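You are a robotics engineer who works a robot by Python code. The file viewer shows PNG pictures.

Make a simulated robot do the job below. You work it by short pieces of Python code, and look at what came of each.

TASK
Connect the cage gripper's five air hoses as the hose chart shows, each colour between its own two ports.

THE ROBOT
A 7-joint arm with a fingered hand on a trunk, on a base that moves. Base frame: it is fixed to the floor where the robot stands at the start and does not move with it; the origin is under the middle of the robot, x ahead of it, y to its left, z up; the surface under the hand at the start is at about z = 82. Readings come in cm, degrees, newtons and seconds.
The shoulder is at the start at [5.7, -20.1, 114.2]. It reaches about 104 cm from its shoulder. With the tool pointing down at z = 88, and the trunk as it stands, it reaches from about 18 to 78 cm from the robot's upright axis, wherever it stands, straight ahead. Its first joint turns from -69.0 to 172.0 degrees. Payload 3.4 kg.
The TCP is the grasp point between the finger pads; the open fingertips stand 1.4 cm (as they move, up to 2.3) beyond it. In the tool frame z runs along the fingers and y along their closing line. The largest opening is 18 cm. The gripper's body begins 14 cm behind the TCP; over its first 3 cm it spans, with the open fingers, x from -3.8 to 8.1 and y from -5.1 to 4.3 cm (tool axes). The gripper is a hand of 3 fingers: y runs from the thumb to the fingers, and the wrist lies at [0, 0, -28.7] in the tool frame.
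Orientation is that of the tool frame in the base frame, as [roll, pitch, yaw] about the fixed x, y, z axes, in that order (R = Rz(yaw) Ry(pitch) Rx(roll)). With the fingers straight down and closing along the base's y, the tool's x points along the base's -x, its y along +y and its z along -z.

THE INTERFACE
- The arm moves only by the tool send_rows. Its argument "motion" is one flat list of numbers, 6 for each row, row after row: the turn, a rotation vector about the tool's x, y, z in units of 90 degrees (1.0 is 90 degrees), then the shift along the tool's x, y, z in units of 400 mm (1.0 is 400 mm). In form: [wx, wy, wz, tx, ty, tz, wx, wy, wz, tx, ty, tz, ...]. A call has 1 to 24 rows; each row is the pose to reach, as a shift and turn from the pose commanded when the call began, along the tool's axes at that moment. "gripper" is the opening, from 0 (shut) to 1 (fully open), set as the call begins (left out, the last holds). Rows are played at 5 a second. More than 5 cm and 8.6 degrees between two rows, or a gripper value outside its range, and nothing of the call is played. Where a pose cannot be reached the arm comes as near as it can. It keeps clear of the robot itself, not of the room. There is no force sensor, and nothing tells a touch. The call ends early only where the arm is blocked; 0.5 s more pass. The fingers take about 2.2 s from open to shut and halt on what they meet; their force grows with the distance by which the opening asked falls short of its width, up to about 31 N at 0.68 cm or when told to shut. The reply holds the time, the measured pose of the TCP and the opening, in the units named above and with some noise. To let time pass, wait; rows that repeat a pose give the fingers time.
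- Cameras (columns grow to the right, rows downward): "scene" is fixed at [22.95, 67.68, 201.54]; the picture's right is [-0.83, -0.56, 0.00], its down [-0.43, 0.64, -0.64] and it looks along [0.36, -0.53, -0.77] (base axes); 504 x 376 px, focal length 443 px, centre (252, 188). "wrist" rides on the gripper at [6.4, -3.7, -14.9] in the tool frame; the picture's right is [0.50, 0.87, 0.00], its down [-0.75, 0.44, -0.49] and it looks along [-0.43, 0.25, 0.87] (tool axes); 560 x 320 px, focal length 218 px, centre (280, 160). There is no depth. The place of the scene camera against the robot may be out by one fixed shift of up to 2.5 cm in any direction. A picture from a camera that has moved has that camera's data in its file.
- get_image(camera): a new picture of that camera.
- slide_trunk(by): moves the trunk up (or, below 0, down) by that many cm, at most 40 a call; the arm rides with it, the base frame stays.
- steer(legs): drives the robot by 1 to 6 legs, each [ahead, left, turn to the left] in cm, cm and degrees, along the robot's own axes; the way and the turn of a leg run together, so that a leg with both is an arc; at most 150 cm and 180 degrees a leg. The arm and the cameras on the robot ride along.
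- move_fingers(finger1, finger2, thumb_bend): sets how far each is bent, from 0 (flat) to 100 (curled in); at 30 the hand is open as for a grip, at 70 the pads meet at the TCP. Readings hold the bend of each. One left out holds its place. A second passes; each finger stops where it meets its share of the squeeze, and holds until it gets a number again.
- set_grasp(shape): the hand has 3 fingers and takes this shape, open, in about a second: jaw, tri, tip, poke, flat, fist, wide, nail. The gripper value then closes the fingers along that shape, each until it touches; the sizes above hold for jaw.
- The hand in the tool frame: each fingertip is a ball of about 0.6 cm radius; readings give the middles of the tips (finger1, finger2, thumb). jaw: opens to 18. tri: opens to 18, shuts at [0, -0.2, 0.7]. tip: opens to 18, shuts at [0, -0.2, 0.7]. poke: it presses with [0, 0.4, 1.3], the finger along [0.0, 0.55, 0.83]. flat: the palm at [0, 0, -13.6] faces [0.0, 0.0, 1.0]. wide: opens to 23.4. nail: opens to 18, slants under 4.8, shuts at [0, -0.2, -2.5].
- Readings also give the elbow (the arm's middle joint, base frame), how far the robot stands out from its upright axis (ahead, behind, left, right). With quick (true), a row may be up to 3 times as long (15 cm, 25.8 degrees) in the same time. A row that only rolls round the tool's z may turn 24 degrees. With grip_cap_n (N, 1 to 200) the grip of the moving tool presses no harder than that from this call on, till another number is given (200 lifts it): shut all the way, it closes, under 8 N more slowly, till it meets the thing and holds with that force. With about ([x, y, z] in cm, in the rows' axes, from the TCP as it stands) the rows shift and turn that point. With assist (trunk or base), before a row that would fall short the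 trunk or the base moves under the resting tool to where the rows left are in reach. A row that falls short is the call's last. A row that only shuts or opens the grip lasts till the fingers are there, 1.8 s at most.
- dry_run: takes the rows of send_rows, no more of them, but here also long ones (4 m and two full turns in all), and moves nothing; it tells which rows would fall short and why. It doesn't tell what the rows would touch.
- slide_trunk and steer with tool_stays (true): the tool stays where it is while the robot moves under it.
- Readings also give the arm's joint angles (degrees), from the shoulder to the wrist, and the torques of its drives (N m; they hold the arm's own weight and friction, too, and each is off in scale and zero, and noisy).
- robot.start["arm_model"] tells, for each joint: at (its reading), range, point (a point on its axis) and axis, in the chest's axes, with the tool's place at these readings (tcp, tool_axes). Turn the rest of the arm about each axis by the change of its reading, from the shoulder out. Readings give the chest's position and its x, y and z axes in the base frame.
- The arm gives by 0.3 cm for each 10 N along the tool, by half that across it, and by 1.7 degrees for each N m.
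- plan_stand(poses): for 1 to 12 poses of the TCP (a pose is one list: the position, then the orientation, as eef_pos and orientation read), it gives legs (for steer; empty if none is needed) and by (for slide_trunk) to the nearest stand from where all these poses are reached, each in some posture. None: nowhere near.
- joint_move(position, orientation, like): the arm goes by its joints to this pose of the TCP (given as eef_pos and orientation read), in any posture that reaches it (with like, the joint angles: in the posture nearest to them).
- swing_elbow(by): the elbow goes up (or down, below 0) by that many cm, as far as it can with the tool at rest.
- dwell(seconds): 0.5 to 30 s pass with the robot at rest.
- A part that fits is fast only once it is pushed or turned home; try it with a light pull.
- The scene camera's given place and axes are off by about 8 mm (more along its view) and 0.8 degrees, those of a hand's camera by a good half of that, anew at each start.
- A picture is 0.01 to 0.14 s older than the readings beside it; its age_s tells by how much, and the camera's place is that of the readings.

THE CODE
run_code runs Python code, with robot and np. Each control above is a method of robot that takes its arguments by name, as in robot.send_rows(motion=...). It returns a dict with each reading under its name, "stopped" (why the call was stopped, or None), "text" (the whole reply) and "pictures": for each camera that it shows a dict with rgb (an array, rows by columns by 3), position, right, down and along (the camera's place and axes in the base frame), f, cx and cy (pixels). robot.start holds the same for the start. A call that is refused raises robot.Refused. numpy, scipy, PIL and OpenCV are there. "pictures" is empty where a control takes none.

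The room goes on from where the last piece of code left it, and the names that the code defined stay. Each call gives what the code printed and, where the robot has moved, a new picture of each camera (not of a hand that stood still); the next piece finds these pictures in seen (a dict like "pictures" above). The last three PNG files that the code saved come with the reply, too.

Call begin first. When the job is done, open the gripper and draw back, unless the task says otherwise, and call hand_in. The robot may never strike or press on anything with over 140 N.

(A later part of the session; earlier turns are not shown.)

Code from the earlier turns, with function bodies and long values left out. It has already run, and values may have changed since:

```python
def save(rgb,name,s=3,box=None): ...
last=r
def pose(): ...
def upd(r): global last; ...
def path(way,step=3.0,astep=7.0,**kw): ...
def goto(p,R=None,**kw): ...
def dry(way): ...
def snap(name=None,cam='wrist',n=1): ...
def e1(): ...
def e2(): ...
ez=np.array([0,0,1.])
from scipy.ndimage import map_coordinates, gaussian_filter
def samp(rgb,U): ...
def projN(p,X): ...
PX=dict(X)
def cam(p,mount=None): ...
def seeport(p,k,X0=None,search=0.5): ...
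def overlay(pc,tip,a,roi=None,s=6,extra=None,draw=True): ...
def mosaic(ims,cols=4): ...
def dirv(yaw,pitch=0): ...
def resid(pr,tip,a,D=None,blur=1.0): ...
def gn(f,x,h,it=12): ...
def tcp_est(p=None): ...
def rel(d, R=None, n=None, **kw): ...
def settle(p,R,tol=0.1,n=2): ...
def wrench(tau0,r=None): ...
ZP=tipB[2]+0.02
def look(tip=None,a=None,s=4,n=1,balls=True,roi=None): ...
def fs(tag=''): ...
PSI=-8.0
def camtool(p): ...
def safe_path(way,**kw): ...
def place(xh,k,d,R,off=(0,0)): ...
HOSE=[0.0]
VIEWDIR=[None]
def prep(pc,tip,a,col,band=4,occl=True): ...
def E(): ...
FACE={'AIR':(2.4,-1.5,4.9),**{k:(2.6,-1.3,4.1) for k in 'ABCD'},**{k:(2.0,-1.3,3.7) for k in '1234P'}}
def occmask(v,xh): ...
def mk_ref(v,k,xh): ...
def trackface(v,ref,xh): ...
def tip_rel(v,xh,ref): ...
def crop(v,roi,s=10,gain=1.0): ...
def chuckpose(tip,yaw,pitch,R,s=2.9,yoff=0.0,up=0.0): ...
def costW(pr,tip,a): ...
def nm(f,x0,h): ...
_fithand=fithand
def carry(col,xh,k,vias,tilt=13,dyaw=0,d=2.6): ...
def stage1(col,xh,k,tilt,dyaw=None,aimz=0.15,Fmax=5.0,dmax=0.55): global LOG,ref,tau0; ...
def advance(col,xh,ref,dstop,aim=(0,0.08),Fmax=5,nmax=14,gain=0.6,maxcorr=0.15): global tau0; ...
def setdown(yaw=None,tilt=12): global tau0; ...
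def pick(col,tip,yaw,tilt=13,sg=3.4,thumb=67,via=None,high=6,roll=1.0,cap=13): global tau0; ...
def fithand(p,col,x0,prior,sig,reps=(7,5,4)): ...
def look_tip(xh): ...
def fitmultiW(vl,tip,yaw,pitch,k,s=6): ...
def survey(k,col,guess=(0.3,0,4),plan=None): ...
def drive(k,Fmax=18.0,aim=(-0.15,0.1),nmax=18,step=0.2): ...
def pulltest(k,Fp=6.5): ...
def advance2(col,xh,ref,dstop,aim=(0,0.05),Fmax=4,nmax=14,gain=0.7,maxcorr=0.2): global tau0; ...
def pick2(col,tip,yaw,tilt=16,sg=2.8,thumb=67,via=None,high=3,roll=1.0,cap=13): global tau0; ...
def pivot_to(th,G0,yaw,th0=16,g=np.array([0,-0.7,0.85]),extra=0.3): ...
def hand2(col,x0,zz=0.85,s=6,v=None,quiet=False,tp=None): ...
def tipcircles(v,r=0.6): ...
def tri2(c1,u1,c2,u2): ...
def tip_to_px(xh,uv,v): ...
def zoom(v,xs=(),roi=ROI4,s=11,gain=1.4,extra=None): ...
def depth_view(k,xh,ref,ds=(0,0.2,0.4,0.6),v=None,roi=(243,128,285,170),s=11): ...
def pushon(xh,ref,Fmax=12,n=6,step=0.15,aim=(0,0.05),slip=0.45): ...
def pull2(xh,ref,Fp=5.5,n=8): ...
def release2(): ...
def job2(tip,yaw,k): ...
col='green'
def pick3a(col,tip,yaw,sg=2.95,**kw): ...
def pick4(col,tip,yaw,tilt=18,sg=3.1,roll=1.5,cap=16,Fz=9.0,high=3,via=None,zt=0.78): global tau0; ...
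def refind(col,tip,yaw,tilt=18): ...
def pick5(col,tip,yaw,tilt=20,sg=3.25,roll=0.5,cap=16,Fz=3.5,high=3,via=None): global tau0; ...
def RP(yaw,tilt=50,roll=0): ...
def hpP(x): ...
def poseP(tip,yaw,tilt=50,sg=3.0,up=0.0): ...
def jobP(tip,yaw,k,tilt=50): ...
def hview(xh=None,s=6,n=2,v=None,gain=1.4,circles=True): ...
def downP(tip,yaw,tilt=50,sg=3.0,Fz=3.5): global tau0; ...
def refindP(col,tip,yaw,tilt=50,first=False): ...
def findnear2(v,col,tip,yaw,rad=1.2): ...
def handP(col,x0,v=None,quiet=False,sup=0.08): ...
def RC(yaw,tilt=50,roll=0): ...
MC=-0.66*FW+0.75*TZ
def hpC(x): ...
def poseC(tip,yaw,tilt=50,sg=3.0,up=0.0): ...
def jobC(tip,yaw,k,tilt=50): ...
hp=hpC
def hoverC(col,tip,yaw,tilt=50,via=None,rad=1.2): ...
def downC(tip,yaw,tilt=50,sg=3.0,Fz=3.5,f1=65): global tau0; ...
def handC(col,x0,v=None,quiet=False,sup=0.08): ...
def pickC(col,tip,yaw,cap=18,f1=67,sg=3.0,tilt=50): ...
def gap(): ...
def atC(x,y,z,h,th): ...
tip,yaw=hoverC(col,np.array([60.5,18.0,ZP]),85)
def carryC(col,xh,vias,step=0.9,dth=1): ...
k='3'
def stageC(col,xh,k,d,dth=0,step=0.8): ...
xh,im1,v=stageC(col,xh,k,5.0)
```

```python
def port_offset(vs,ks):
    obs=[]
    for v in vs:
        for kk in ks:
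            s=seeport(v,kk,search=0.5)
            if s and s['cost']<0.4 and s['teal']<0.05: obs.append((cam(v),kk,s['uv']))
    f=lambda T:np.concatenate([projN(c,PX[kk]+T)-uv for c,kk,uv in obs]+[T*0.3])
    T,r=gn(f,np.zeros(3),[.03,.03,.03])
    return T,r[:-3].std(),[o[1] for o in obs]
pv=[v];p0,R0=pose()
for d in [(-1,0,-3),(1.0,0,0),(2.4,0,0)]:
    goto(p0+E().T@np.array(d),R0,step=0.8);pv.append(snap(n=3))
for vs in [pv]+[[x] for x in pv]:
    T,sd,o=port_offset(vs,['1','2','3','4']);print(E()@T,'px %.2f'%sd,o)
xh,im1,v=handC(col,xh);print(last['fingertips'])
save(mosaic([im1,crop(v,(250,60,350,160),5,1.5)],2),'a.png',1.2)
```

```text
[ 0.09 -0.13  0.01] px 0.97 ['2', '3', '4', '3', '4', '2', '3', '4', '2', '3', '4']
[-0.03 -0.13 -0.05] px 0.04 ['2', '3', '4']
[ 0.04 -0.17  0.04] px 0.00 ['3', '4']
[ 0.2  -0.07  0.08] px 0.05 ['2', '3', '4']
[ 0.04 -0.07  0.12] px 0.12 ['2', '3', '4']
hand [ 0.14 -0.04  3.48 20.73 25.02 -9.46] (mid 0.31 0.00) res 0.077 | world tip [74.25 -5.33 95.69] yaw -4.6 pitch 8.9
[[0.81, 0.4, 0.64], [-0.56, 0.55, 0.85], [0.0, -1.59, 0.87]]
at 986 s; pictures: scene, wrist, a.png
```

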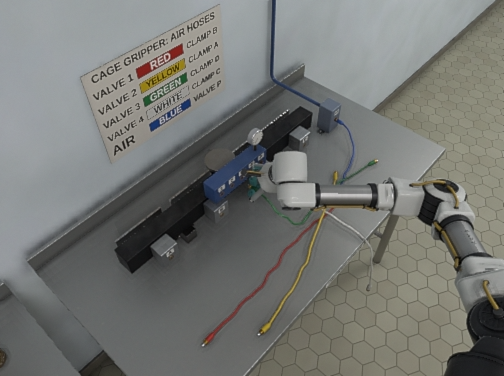

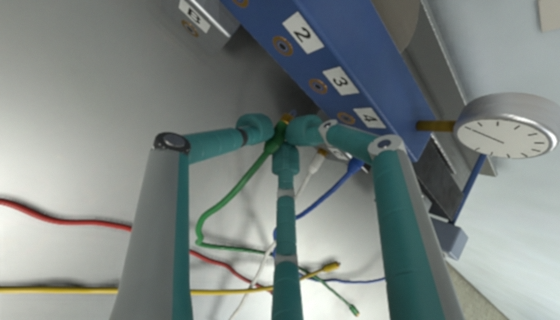

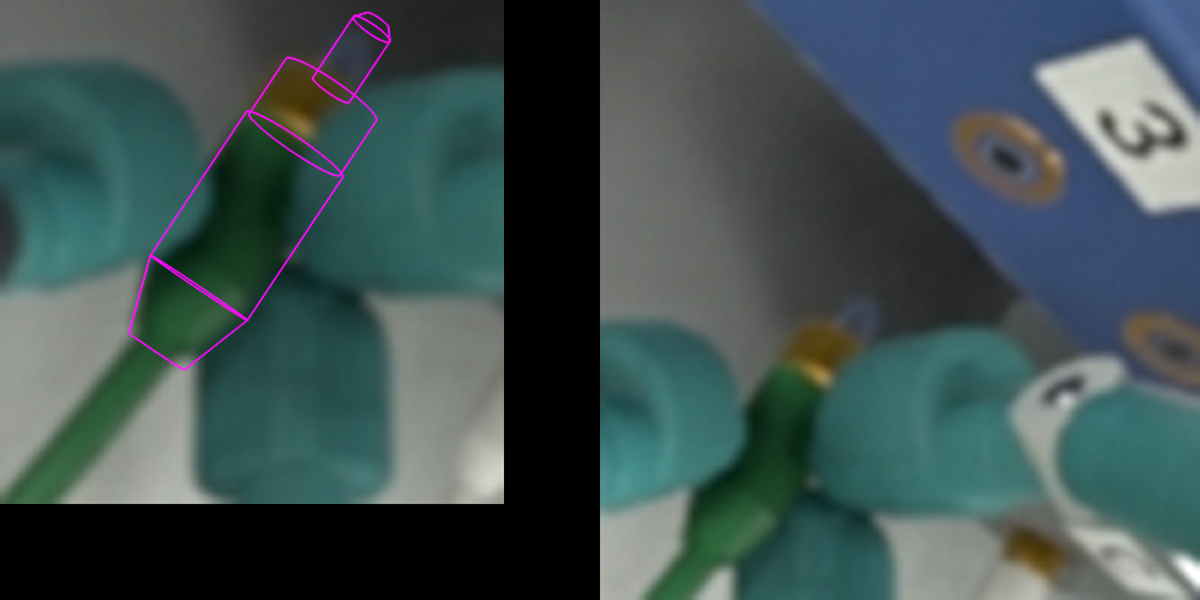

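```python
ROI3=(268,82,328,142)
xh=np.array([0.17,0.03,3.44,17.3,33.0,-9.])
def refit_fixed(col,xh,v):
    # keep height and angle, refit the rest from the picture
    x,sd=_fithand(v,col,xh,xh,[0.1,0.005,0.3,10,0.05]);return x
v=snap(n=5);xh=refit_fixed(col,xh,v);print(xh)
R=RC(PSI-xh[3],xh[4]);p,R=place(xh,k,1.6,R,off=(-0.1,0.05));goto(p,R,step=0.5,astep=2)
v=snap(n=4);LOG=[];ref=mk_ref(v,k,xh);T,sd,o=port_offset([v],['1','2','3','4']);print(E()@T,sd,o);print(tip_rel(v,xh,ref))
def tipview(v,xh,roi=None,s=8):
    return np.clip(overlay(camtool(v),*hp(xh),roi or ROI3,s=s).astype(float)*1.7,0,255).astype(np.uint8)
save(mosaic([tipview(v,xh),crop(v,ROI3,8,1.7)],2),'a.png',1.3)
```

```text
[ 0.16  0.03  3.46 17.61 33.   -9.62]
[0.06 0.   0.11] 0.0087775370802445 ['2', '3']
(array([-1.71,  0.13, -0.3 ]), array([1., 0., 0.]), np.float64(8.012929644297026e-08))
at 987 s; pictures: scene, wrist, a.png
```

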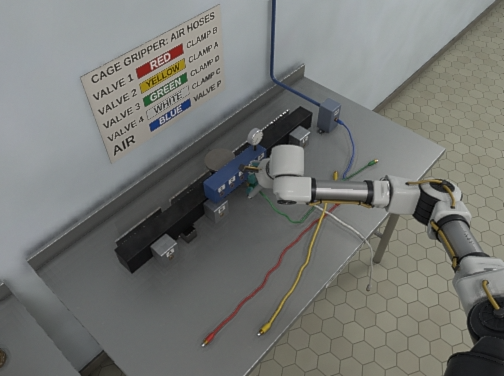

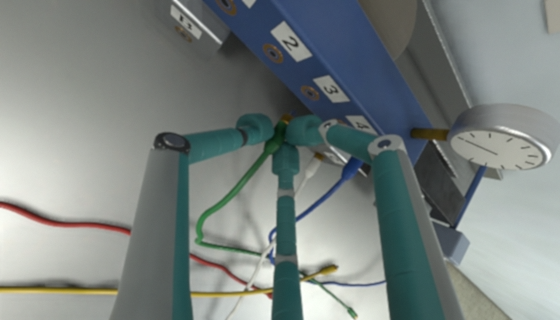

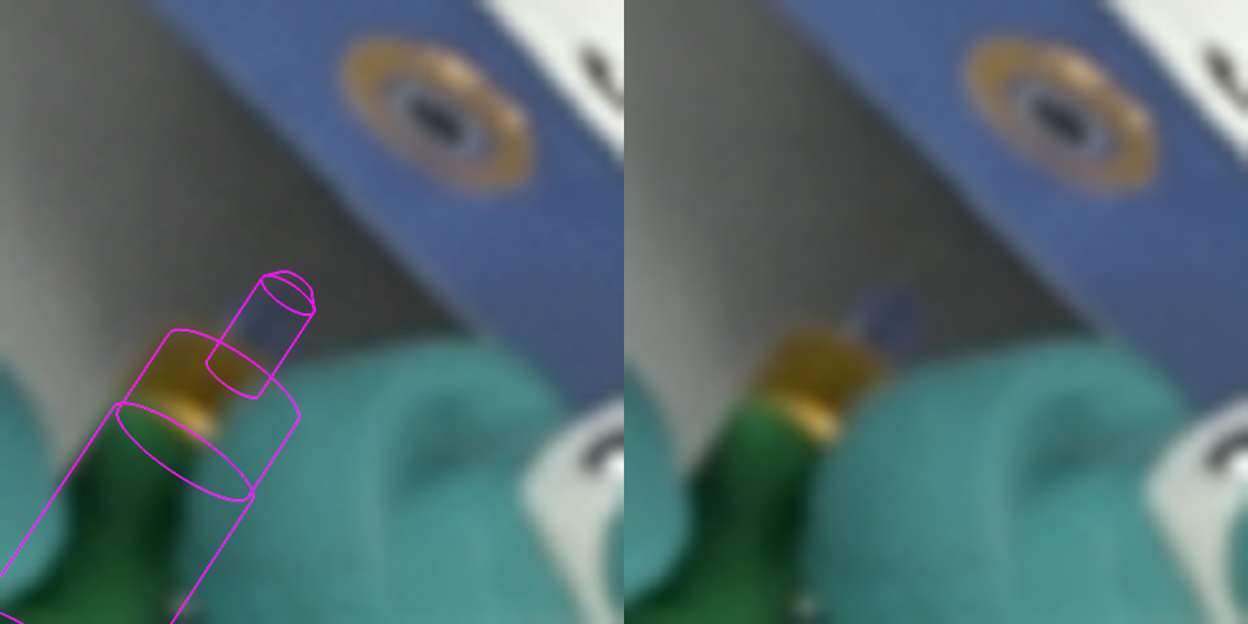

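```python
def mk_ref3(v,k,xh):
    ks=['1','2','3','4','P'] if k in '1234P' else [k]
    T,sd,o=port_offset([v],ks);print('port offset',E()@T,'px %.2f'%sd,o);assert k in o
    pc=cam(v)
    if k in '1234P':
        i='P4321'.index(k);alo=max(-6.6,-4.4*i-2);ahi=min(6.6,4.4*(4-i)+2);lo,hi=-1.2,3.7
    else: hw,lo,hi=FACE[k];alo,ahi=-hw,hw
    A,B=np.meshgrid(np.arange(alo,ahi,.08),np.arange(lo,hi,.1));A=A.ravel();B=B.ravel()
    U=projN(pc,PX[k]+T+A[:,None]*e2()+B[:,None]*ez)
    ok=(map_coordinates(occmask(v,xh),[U[:,1]-.5,U[:,0]-.5],order=1)<0.01)&(U[:,1]>3)&(U[:,1]<317)
    return dict(k=k,A=A[ok],B=B[ok],c=samp(v['rgb'],U[ok]),T=T,T0=T.copy())
def track3(v,ref,xh):
    pc=cam(v);X0=PX[ref['k']];P=X0+ref['A'][:,None]*e2()+ref['B'][:,None]*ez;M=occmask(v,xh)
    T=ref['T'].copy();w=0.5 if ref['k'] in '1234P' else 4.0
    for rep in range(2):
        U=projN(pc,P+T);ok=(map_coordinates(M,[U[:,1]-.5,U[:,0]-.5],order=1)<0.01)&(U[:,1]>3)&(U[:,1]<317)
        def f(T):
            c=samp(v['rgb'],projN(pc,P[ok]+T));r=ref['c'][ok]
            c=c-c.mean(0);r=r-r.mean(0);return np.r_[(c/c.std()-r/r.std()).ravel(),(T-ref['T0'])*w*10]
        if rep==0:
            T=min(((f(t).std(),i,t) for i,t in enumerate([T+a*e2()+b*e1() for a in (-.2,0,.2) for b in (-.2,-.1,0,.1,.2)])))[2]
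        T,r=gn(f,T,[.03,.03,.03])
    ref['T']=T
    return X0+T,r.std()
def tip_rel(v,xh,ref):
    pc=cam(v);ct=camtool(v)
    Rc=np.array([pc['right'],pc['down'],pc['along']]);Rk=np.array([ct['right'],ct['down'],ct['along']])
    t,a=hp(xh);T=pc['position']+Rc.T@Rk@(t-ct['position']);w=Rc.T@Rk@a
    Xp,q=(track3 if 'T' in ref else trackface)(v,ref,xh)
    return E()@(T-Xp),E()@w,q
ref=mk_ref3(v,k,xh);print(tip_rel(v,xh,ref))
rel(0.2*e1());tau0=last['joint torques']
ims=advance(col,xh,ref,0.45,aim=(0,0.0),nmax=18,Fmax=3.5)
save(mosaic(ims[-8:]),'a.png',1)
```

```text
port offset [0.06 0.   0.11] px 0.01 ['2', '3']
(array([-1.77,  0.18, -0.19]), array([1., 0., 0.]), np.float64(9.342687631524652e-16))
tip [-1.56  0.13 -0.11] q 0.14 F [0. 0. 0.] [ 0.81  0.4   0.64 -0.56  0.55  0.85  0.   -1.59  0.87]
tip [-1.2   0.05 -0.08] q 0.23 F [-0.3  0.   0.3] [ 0.81  0.4   0.64 -0.56  0.55  0.85  0.   -1.59  0.87]
tip [-0.83  0.13  0.01] q 0.26 F [-0.1 -0.  -0.3] [ 0.81  0.4   0.64 -0.56  0.55  0.85  0.   -1.59  0.87]
tip [-0.59  0.01  0.06] q 0.32 F [ 0.4 -0.2 -0.5] [ 0.81  0.4   0.64 -0.56  0.55  0.85  0.   -1.59  0.87]
tip [-0.43 -0.01  0.08] q 0.34 F [ 0.8  0.2 -0.7] [ 0.81  0.4   0.64 -0.56  0.55  0.85  0.   -1.59  0.87]
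tip [-0.24 -0.04  0.04] q 0.37 F [-1.5 -0.2  0.4] [ 0.81  0.4   0.64 -0.56  0.55  0.85  0.   -1.59  0.87]
tip [-0.04  0.03 -0.01] q 0.41 F [-3.  -0.3  0.1] [ 0.81  0.4   0.64 -0.56  0.55  0.85  0.   -1.59  0.87]
tip [ 0.05 -0.01 -0.05] q 0.42 F [-7.1  0.5  0.6] [ 0.81  0.4   0.64 -0.53  0.32  0.85  0.02 -1.69  0.93]
at 993 s; pictures: scene, wrist, a.png
```

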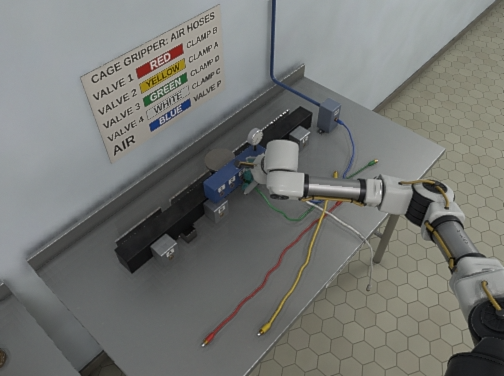

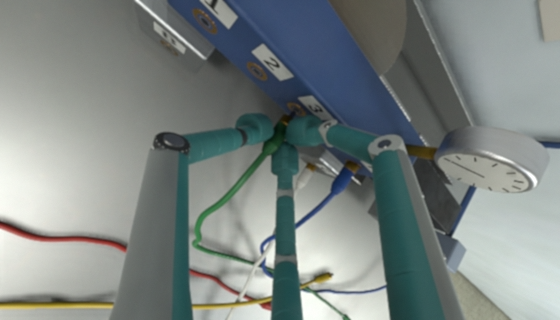

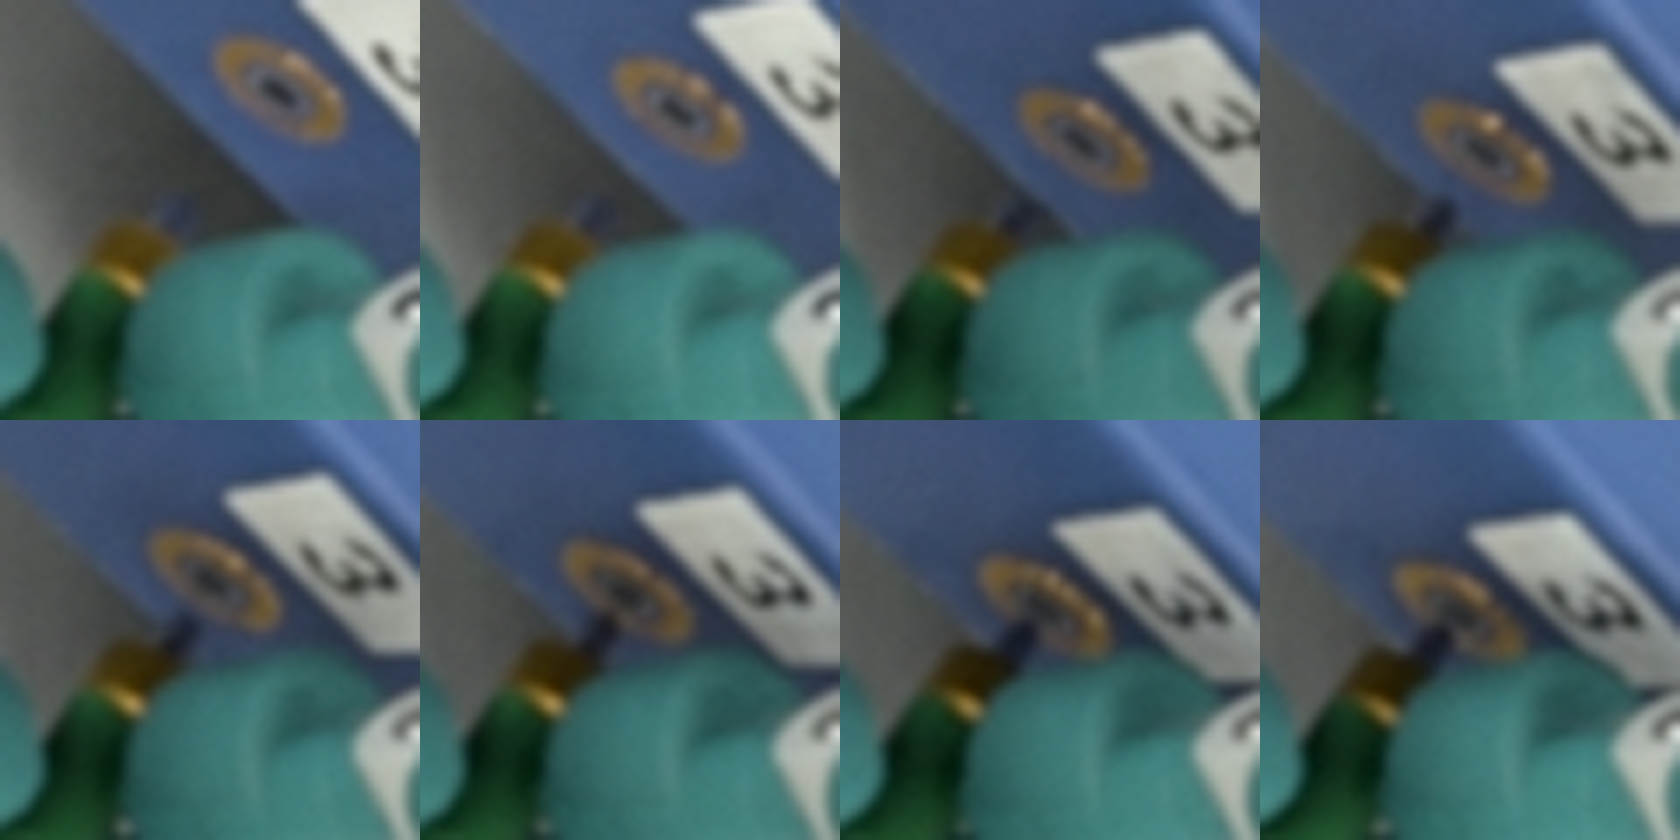

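```python
v=snap(n=6)
def portzoom(v,ref,xh,roi=(280,97,310,127),s=20,gain=2.2):
    pc=cam(v);Xp,q=track3(v,ref,xh);th=np.linspace(0,2*np.pi,30)
    ex=[Xp+r*(np.cos(th)[:,None]*e2()+np.sin(th)[:,None]*ez) for r in (0.25,0.5)]+[Xp+np.array([[0,0,-1.],[0,0,1]]),Xp+np.array([-e2(),e2()])]
    return [np.clip(overlay(pc,Xp,e1(),roi,s=s,draw=False,extra=e).astype(float)*gain,0,255).astype(np.uint8) for e in (None,ex)]
save(mosaic(portzoom(v,ref,xh)+[portzoom(LOG[-4],ref,xh)[0]],3),'a.png',1)
rel(-0.45*e1(),step=0.25);fs();print(E()@wrench(tau0))
```

```text
[73.57, -6.05, 96.49] [69.0, 70.0, 67.0] [[0.81, 0.4, 0.64], [-0.53, 0.32, 0.85], [0.02, -1.69, 0.93]] 0.7 F [0.73 0.06 0.47]
[0.71 0.16 0.47]
at 994 s; pictures: scene, wrist, a.png
```

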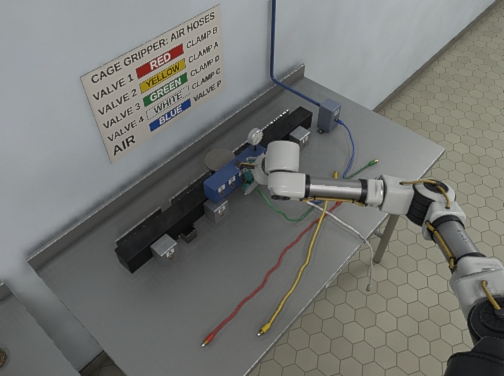

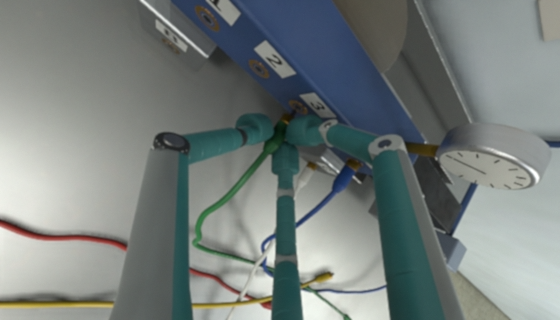

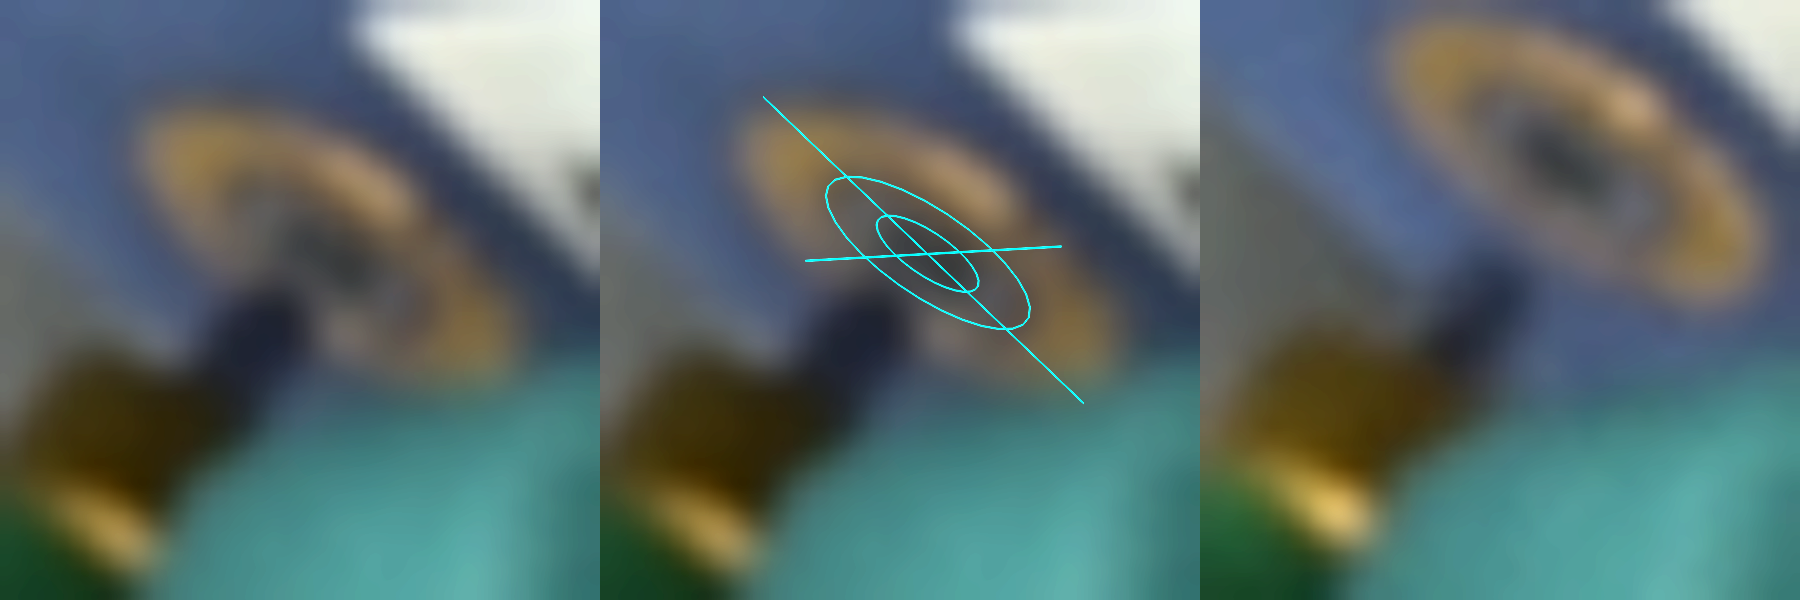

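```python
rel(-1.0*e1(),step=0.4)
v=snap(n=5);t_old=hp(xh)[0];pe,Re=tcp_est(v)
for ph,u in [(38,0),(41,-0.05),(44,-0.05)]:
    x=refit_fixed(col,np.r_[xh[0],u,xh[2],14,ph,xh[5]],v);print(x,E()@Re@(hp(x)[0]-t_old))
xh=refit_fixed(col,np.r_[xh[0],-0.05,xh[2],14,41.5,xh[5]],v)
R=RC(PSI-xh[3],xh[4]);p,R=place(xh,k,1.6,R,off=(0,0.1));goto(p,R,step=0.4,astep=2);fs()
v=snap(n=5);xh=refit_fixed(col,xh,v);print(xh);LOG=[];ref=mk_ref3(v,k,xh);print(tip_rel(v,xh,ref))
save(mosaic([tipview(v,xh),crop(v,ROI3,8,1.7)],2),'a.png',1.3)
```

```text
[  0.19  -0.     3.48  14.47  38.   -10.6 ] [ 0.01 -0.15 -0.32]
[ 0.18 -0.05  3.52 12.92 41.   -9.12] [ 0.02 -0.25 -0.56]
[ 0.18 -0.05  3.55 11.59 44.   -8.77] [ 0.02 -0.32 -0.74]
 [71.63, -5.68, 96.51] [69.0, 70.0, 67.0] [[0.81, 0.4, 0.64], [-0.53, 0.32, 0.85], [0.02, -1.69, 0.93]] 0.7 F [ 6.52  0.9  -0.44]
[  0.21  -0.05   3.51  14.17  41.5  -12.76]
port offset [ 0.05 -0.04 -0.03] px 0.04 ['2', '3']
(array([-1.85,  0.37, -0.12]), array([ 1.  ,  0.02, -0.  ]), np.float64(9.679434994173892e-15))
at 996 s; pictures: scene, wrist, a.png
```

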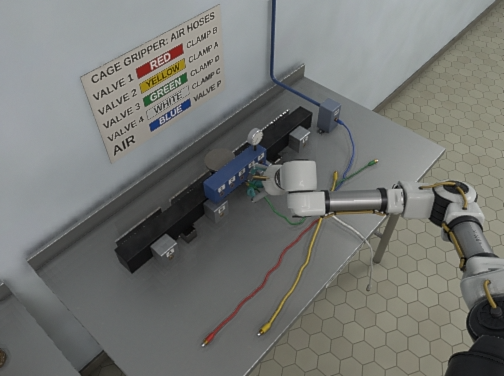

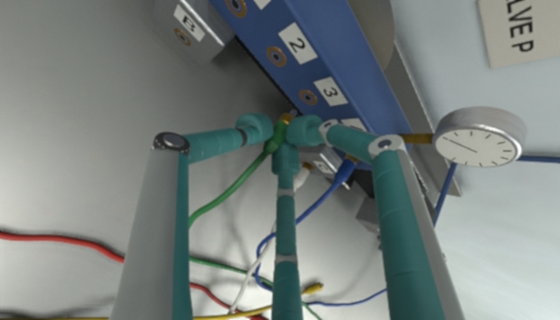

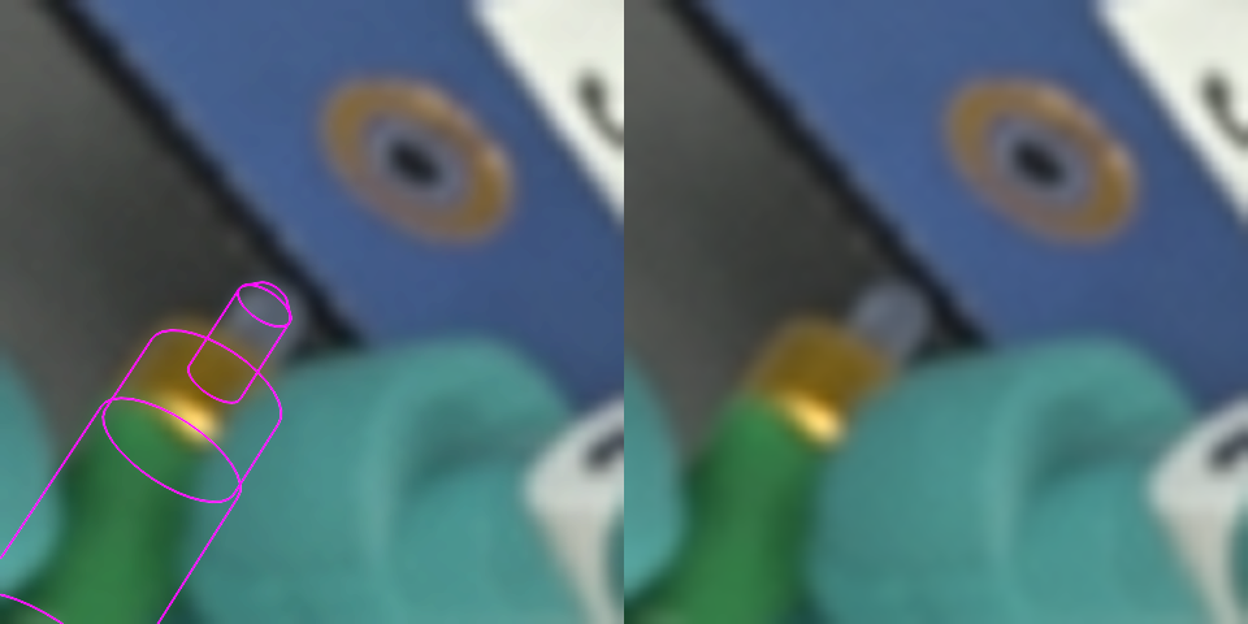

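```python
rel(0.2*e1());tau0=last['joint torques']
ims=advance(col,xh,ref,0.5,aim=(0.07,0.0),nmax=18,Fmax=4)
save(mosaic(ims[-8:]),'a.png',1)
save(mosaic(portzoom(snap(n=5),ref,xh,gain=1.8),3),'b.png',1)
```

```text
tip [-1.71  0.34 -0.13] q 0.08 F [0. 0. 0.] [ 0.81  0.4   0.64 -0.53  0.32  0.85  0.02 -1.69  0.93]
tip [-1.33  0.28  0.02] q 0.20 F [-0.2  0.2 -0.1] [ 0.81  0.4   0.64 -0.53  0.32  0.85  0.02 -1.69  0.93]
tip [-0.94  0.09  0.1 ] q 0.25 F [ 0.6 -0.2 -0.3] [ 0.81  0.4   0.64 -0.53  0.32  0.85  0.02 -1.69  0.93]
tip [-0.72  0.04  0.  ] q 0.28 F [-0.6  0.   0.1] [ 0.81  0.4   0.64 -0.53  0.32  0.85  0.02 -1.69  0.93]
tip [-0.55  0.07  0.03] q 0.31 F [ 0.  -0.1  0.4] [ 0.81  0.4   0.64 -0.53  0.32  0.85  0.02 -1.69  0.93]
tip [-0.38  0.09 -0.01] q 0.34 F [ 0.1  0.  -0.3] [ 0.81  0.4   0.64 -0.53  0.32  0.85  0.02 -1.69  0.93]
tip [-0.09  0.13  0.01] q 0.37 F [-0.2 -0.6 -0.2] [ 0.81  0.4   0.64 -0.53  0.32  0.85  0.02 -1.69  0.93]
tip [-0.09  0.12  0.03] q 0.36 F [-1.1 -0.5 -0.6] [ 0.81  0.4   0.64 -0.53  0.32  0.85  0.02 -1.69  0.93]
tip [ 0.2   0.12 -0.04] q 0.35 F [-4.1 -0.4 -0.5] [ 0.81  0.4   0.64 -0.53  0.32  0.85  0.02 -1.69  0.93]
at 1001 s; pictures: scene, wrist, a.png, b.png
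```

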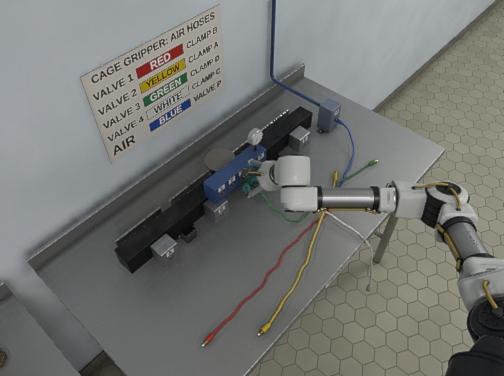

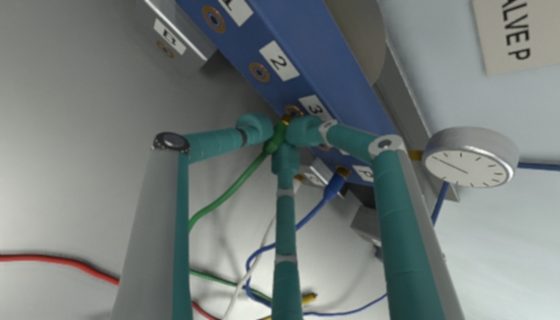

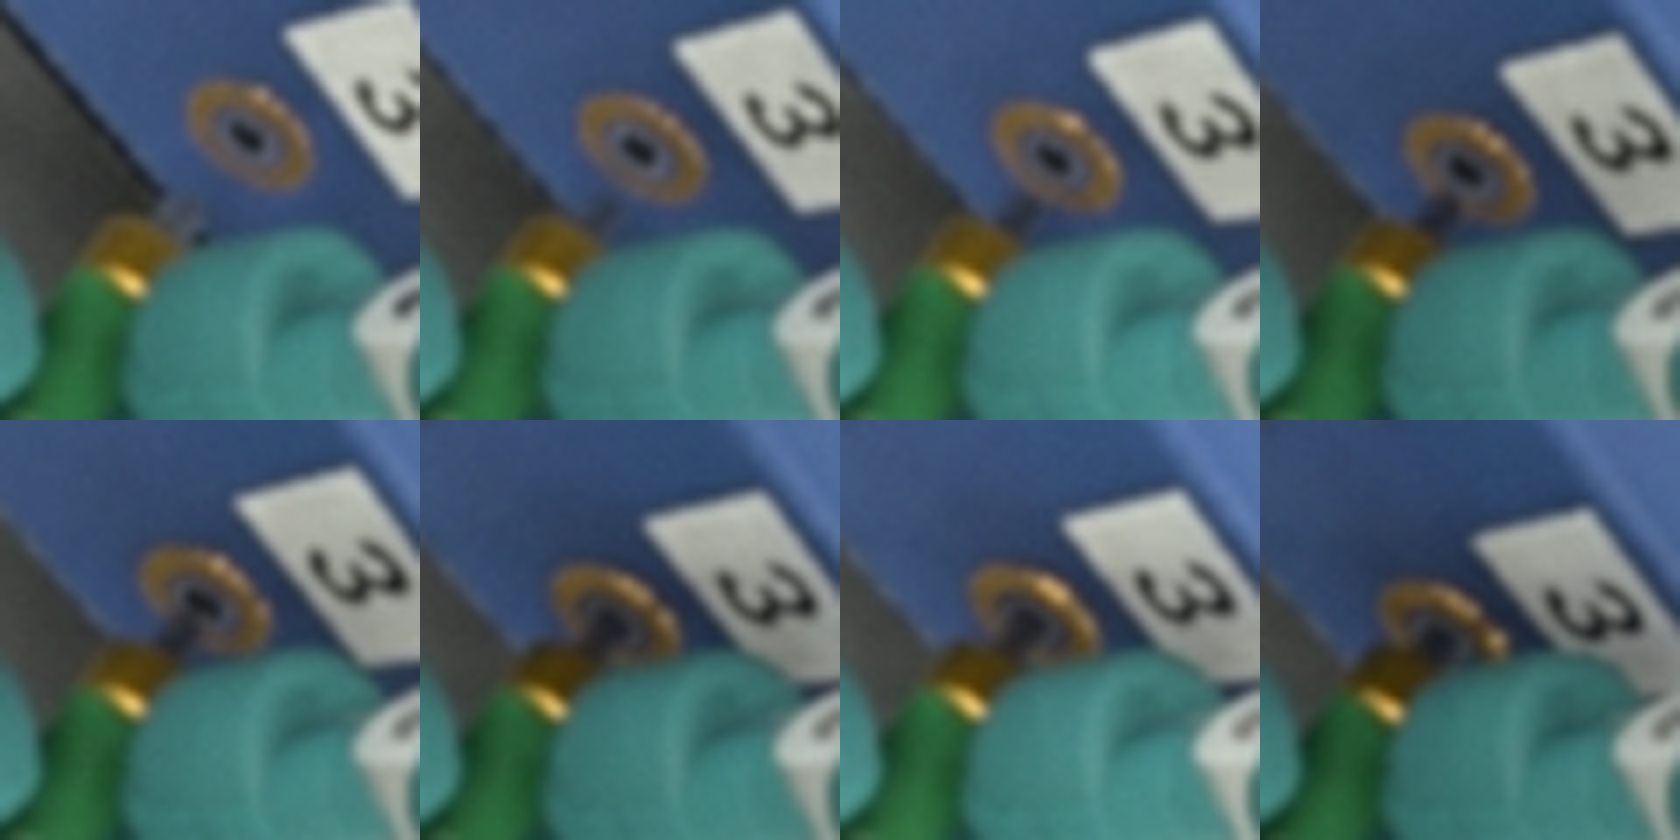

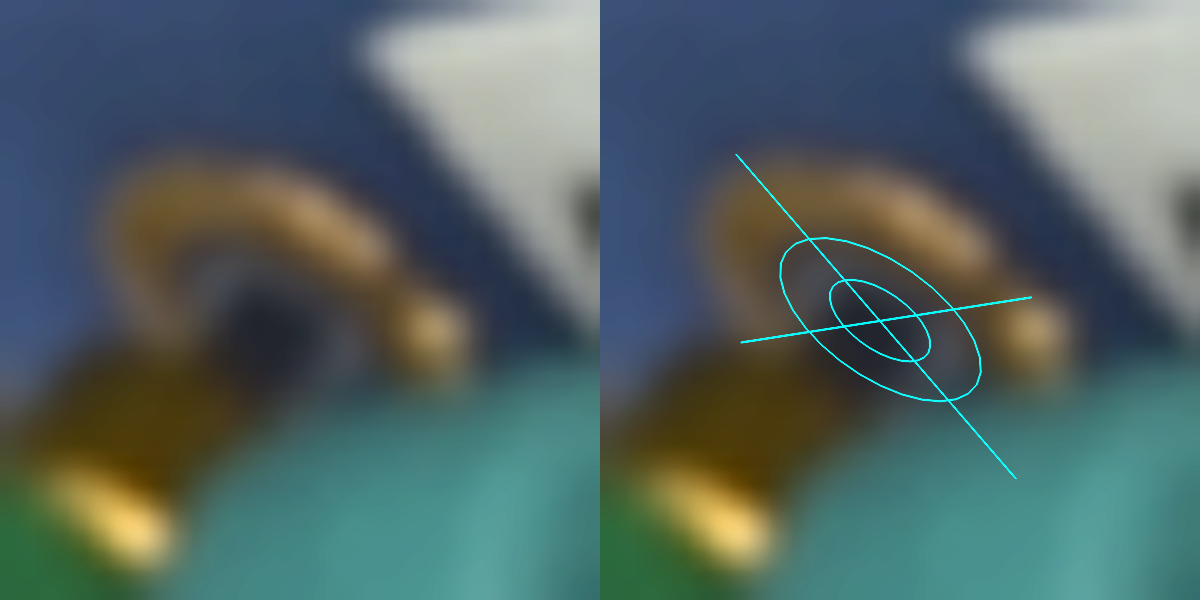

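```python
ims=pushon(xh,ref,Fmax=16.5,n=9,step=0.16,aim=(0.07,0.0),slip=0.5)
save(mosaic(ims[-8:]),'a.png',1)
```

```text
tip [ 0.21  0.11 -0.05] q 0.35 F [-4.1 -0.4 -0.5] [ 0.81  0.4   0.64 -0.53  0.32  0.85  0.02 -1.69  0.93]
tip [ 0.29  0.07 -0.03] q 0.35 F [-1.2  0.  -1.7] [ 0.81  0.4   0.64 -0.53  0.32  0.85  0.02 -1.69  0.93]
tip [ 0.28  0.06 -0.03] q 0.35 F [-5.4 -0.5 -0.4] [ 0.81  0.4   0.64 -0.53  0.32  0.85  0.02 -1.69  0.93]
tip [ 0.41  0.07 -0.05] q 0.34 F [-6.7 -0.2 -0.5] [ 0.81  0.4   0.64 -0.53  0.32  0.85  0.02 -1.69  0.93]
tip [ 0.54  0.05 -0.04] q 0.31 F [-8.8  0.1 -0.5] [ 0.81  0.4   0.64 -0.59  0.37  0.81  0.02 -1.69  0.93]
tip [ 0.75  0.05 -0.01] q 0.29 F [-9.4 -0.  -0.2] [ 0.81  0.4   0.64 -0.59  0.37  0.81  0.02 -1.69  0.93]
tip [1.31 0.31 0.02] q 0.22 F [-2.2  2.4  0.5] [ 0.84  0.45  0.74 -1.06  0.71  0.78 -0.01 -1.22  0.57]
at 1005 s; pictures: scene, wrist, a.png
```

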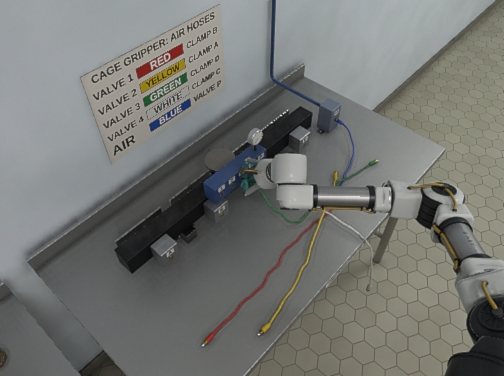

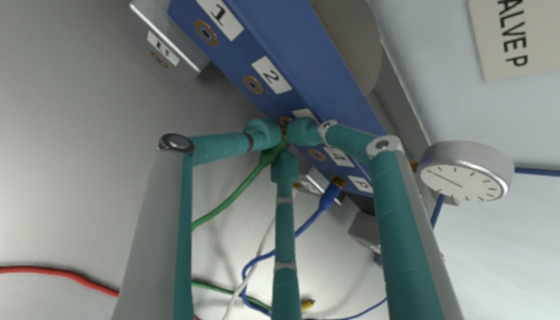

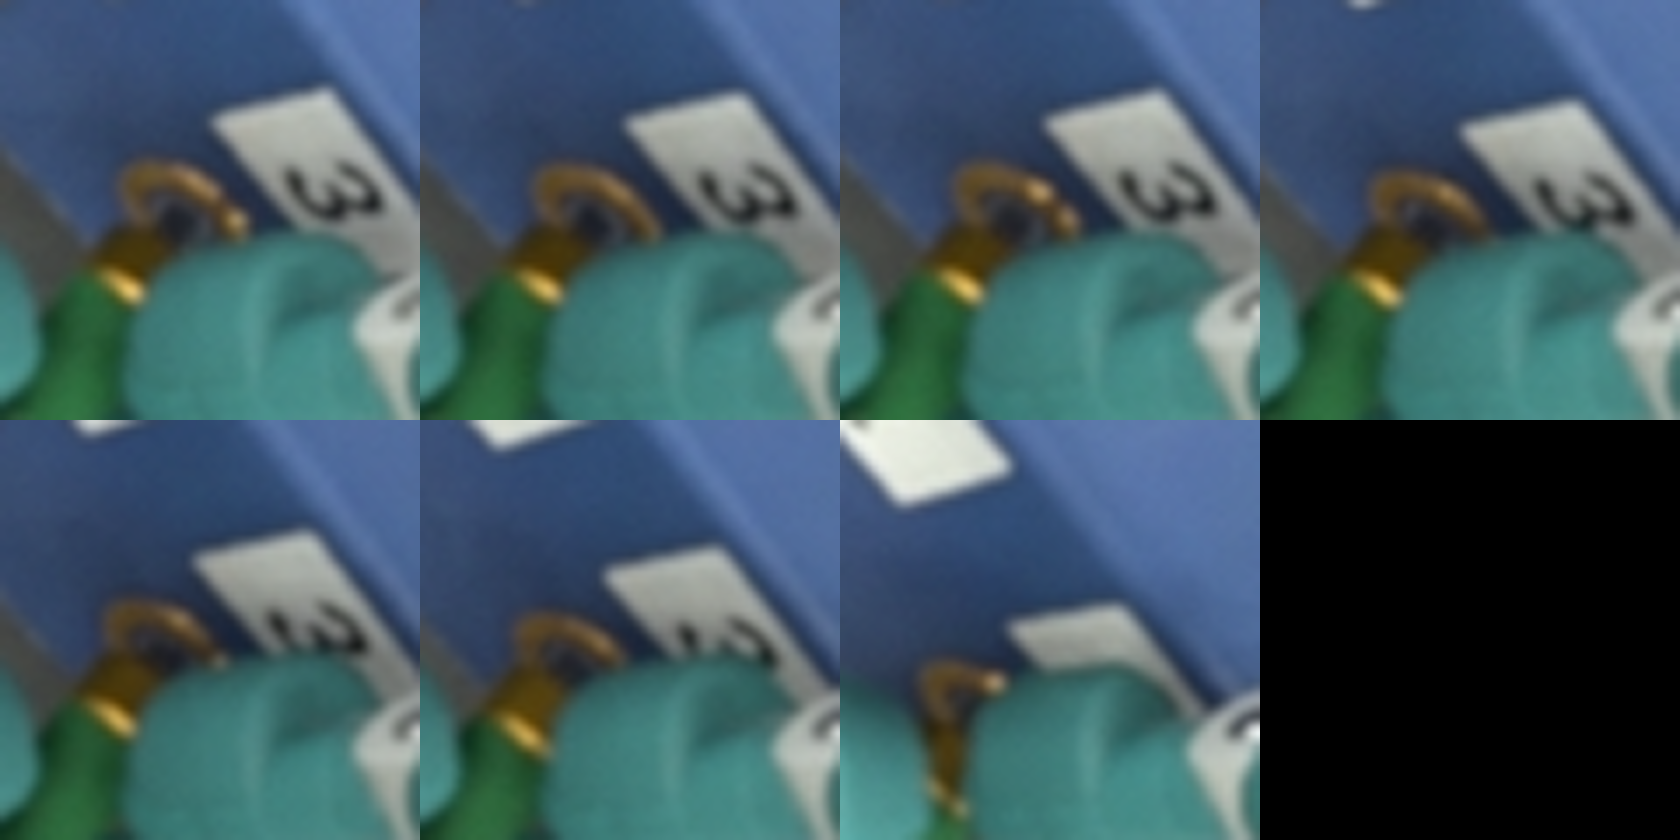

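```python
def releaseC():
    upd(robot.move_fingers(thumb_bend=63,finger2=63));fs()
    rel(E().T@np.array([-0.3,0,0.9]),step=0.4)
    rel(E().T@np.array([-1.5,0,1.6]),step=0.6)
releaseC()
v=snap(n=4);save(crop(v,(230,70,350,190),6,1.6),'a.png',1)
```

```text
[74.85, -6.33, 96.54] [69.0, 63.0, 63.0] [[0.84, 0.45, 0.74], [-1.86, 1.13, 0.79], [-0.06, -2.17, 0.67]] 1.24 F [ 0.27 -0.91 -1.03]
at 1009 s; pictures: scene, wrist, a.png
```

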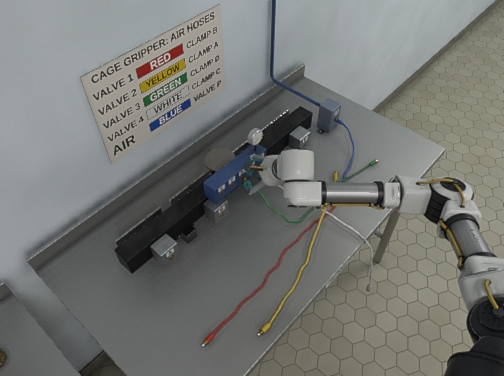

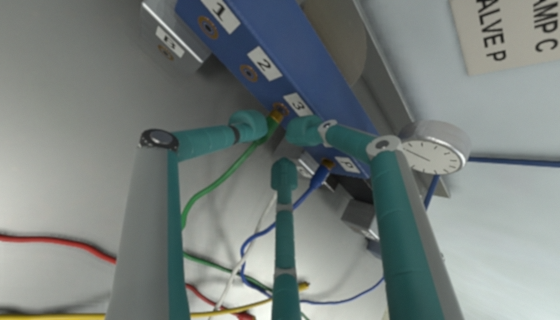

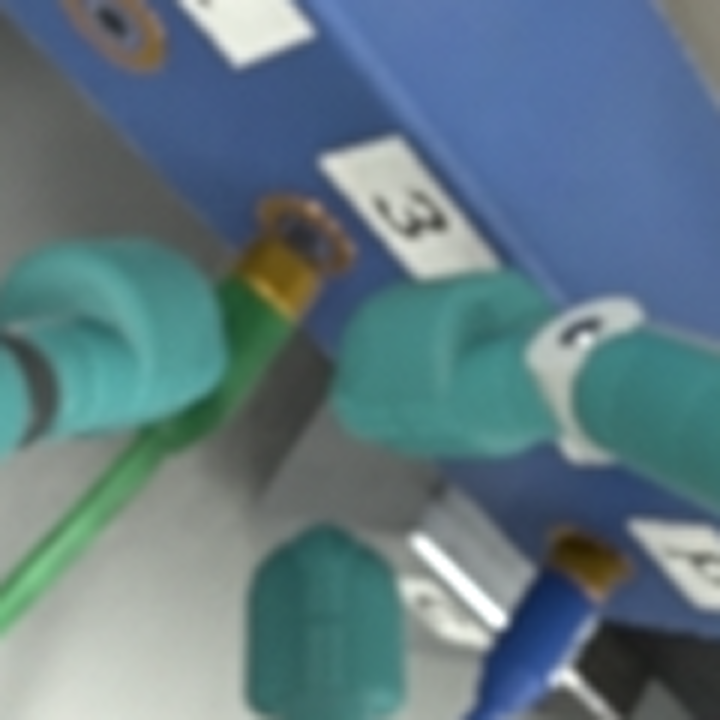

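```python
upd(robot.send_rows(motion=[0]*6,gripper=0.24,grip_cap_n=10))
PLC=[((-6.0,0,3.0),RC(PSI-5,58)),((-6.0,-2,3.0),RC(PSI+22,55))]
print(dry([(PX[k]+E().T@np.array(dp),R) for dp,R in PLC]+[(PX[k]+E().T@np.array([-4,0,3.]),RC(PSI,66)),(PX[k]+E().T@np.array([-3,0,0.]),RC(PSI,66))]))
hang,ims,hv=survey(k,col,(0.35,0,4),plan=PLC);save(mosaic(ims),'a.png',1.2)
```

```text
every row is in reach
fingertips at the last pose, as now bent (base frame): [[75.6, -6.0, 97.7], [73.6, -8.2, 93.9], [74.2, -3.4, 94.0]]
tip in port axes [ 0.07 -0.04  0.63] yaw rel 5.3 pitch 17.7
at 1013 s; pictures: scene, wrist, a.png
```

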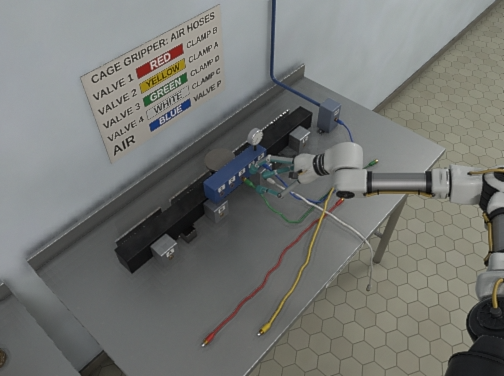

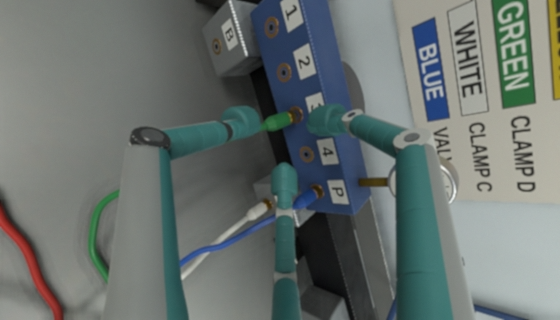

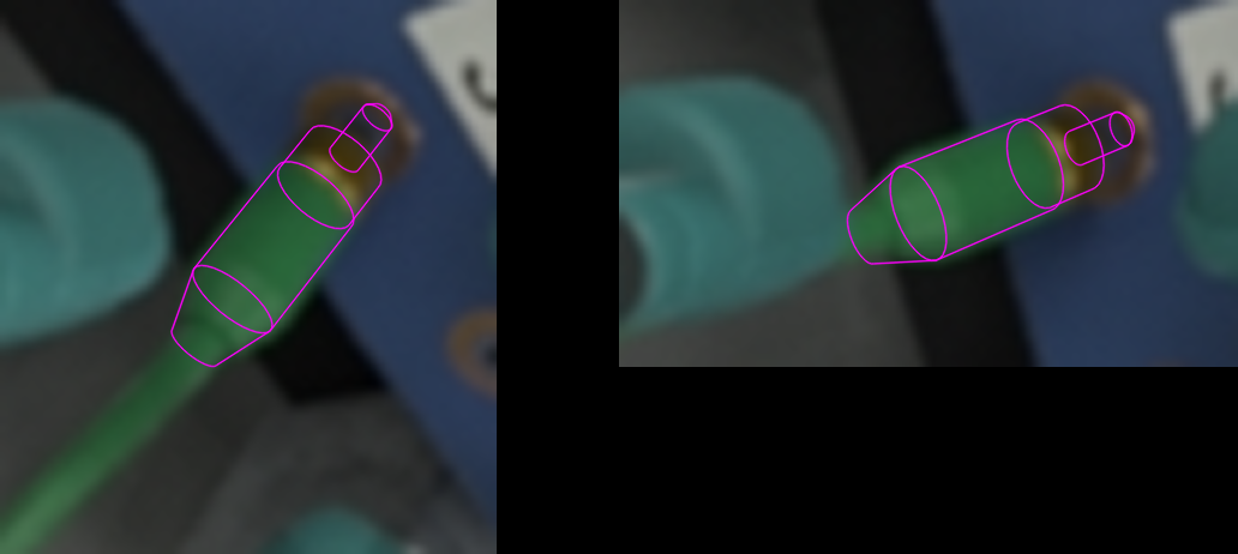

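```python
def fit_inport(vl,col,k,x0=(0.35,0,4),free=None):
    pcs=[cam(v) for v in vl];Ts=[]
    for v in vl:
        T,sd,o=port_offset([v],free) if free else (np.zeros(3),0,[])
        Ts.append(T if len(o)>=2 else np.zeros(3))
    n=len(vl);x=np.r_[x0,np.zeros(n),np.zeros(3*n)]
    wt=25 if free else 10
    def each(x,i):
        a=dirv(PSI+x[1],x[2]);t=PX[k]+Ts[i]+a*x[0]+x[3+n+3*i:6+n+3*i]
        VIEWDIR[0]=(t-pcs[i]['position'])/np.linalg.norm(t-pcs[i]['position']);HOSE[0]=x[3+i]
        return t,a
    def f(x): return np.concatenate([resid(prs[i],*each(x,i)) for i in range(n)]+[x[3:3+n]/100,x[3+n:]*wt])
    for b in (7,5,4):
        prs=[prep(pcs[i],*each(x,i),col,band=b) for i in range(n)]
        x,r=gn(f,x,[.04,.7,.7]+[2]*n+[.03]*(3*n))
    ims=[np.clip(overlay(pcs[i],*each(x,i),s=6).astype(float)*1.5,0,255).astype(np.uint8) for i in range(n)]
    HOSE[0]=0;VIEWDIR[0]=None
    Tm=np.mean(Ts,0);a=dirv(PSI+x[1],x[2])
    print('depth %.2f yaw %.1f pitch %.1f'%tuple(x[:3]),'port offset',E()@Tm)
    return np.r_[PX[k]+Tm+a*x[0],PSI+x[1],x[2]],ims
hang,ims=fit_inport(hv,col,k,free=['1','2','4']);save(mosaic(ims,2),'a.png',1.2)
```

```text
depth 0.38 yaw 3.1 pitch 10.0 port offset [ 0.   -0.15  0.06]
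at 1013 s; pictures: a.png
```

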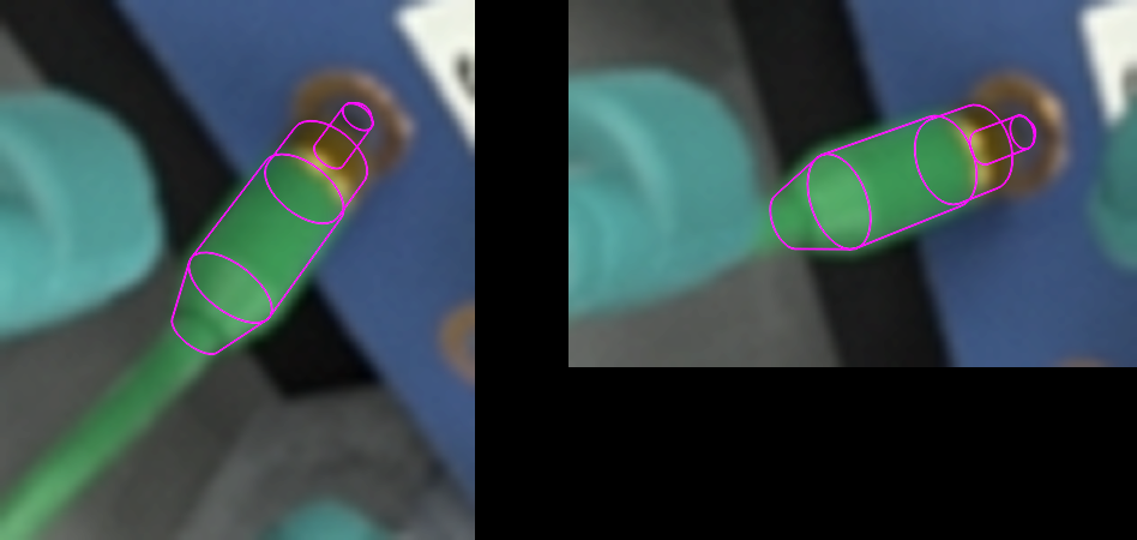

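```python
ROI=(235,95,325,185)
def cageC(k,hang,tilt=68,s=3.75,g=0.17,cap=10,gclose=0.035,yaw=None):
    global tau0
    R=RC(PSI if yaw is None else yaw,tilt)
    upd(robot.send_rows(motion=[0]*6,gripper=g))
    p,_=chuckpose(hang[:3],hang[3],hang[4],R,s=s,yoff=0,up=3.2)
    safe_path([(p+[-1,0,0.5],R),(p,R)],step=1.2,astep=5);settle(p,R,n=1)
    ims=[look(hang[:3],dirv(*hang[3:5]),s=5)]
    p,_=chuckpose(hang[:3],hang[3],hang[4],R,s=s,yoff=0,up=1.2);goto(p,R,step=0.7);settle(p,R,n=1)
    p,_=chuckpose(hang[:3],hang[3],hang[4],R,s=s,yoff=-0.08,up=0);goto(p,R,step=0.5);print(settle(p,R,tol=0.07,n=3));ims.append(look(hang[:3],dirv(*hang[3:5]),s=5))
    tau0=last['joint torques']
    upd(robot.send_rows(motion=[0]*18,gripper=gclose,grip_cap_n=cap));upd(robot.dwell(seconds=1.0));fs();ims.append(look(hang[:3],dirv(*hang[3:5]),s=5))
    return ims
ims=cageC(k,hang);save(mosaic(ims,3),'a.png',1.2)
```

```text
[-0.04  0.11  0.06]
 [72.77, -5.97, 95.3] [68.0, 69.0, 67.0] [[0.88, 0.48, 0.62], [-0.83, 0.53, 0.59], [-0.01, -1.18, 0.62]] 1.51 F [0.78 0.7  1.26]
at 1025 s; pictures: scene, wrist, a.png
```

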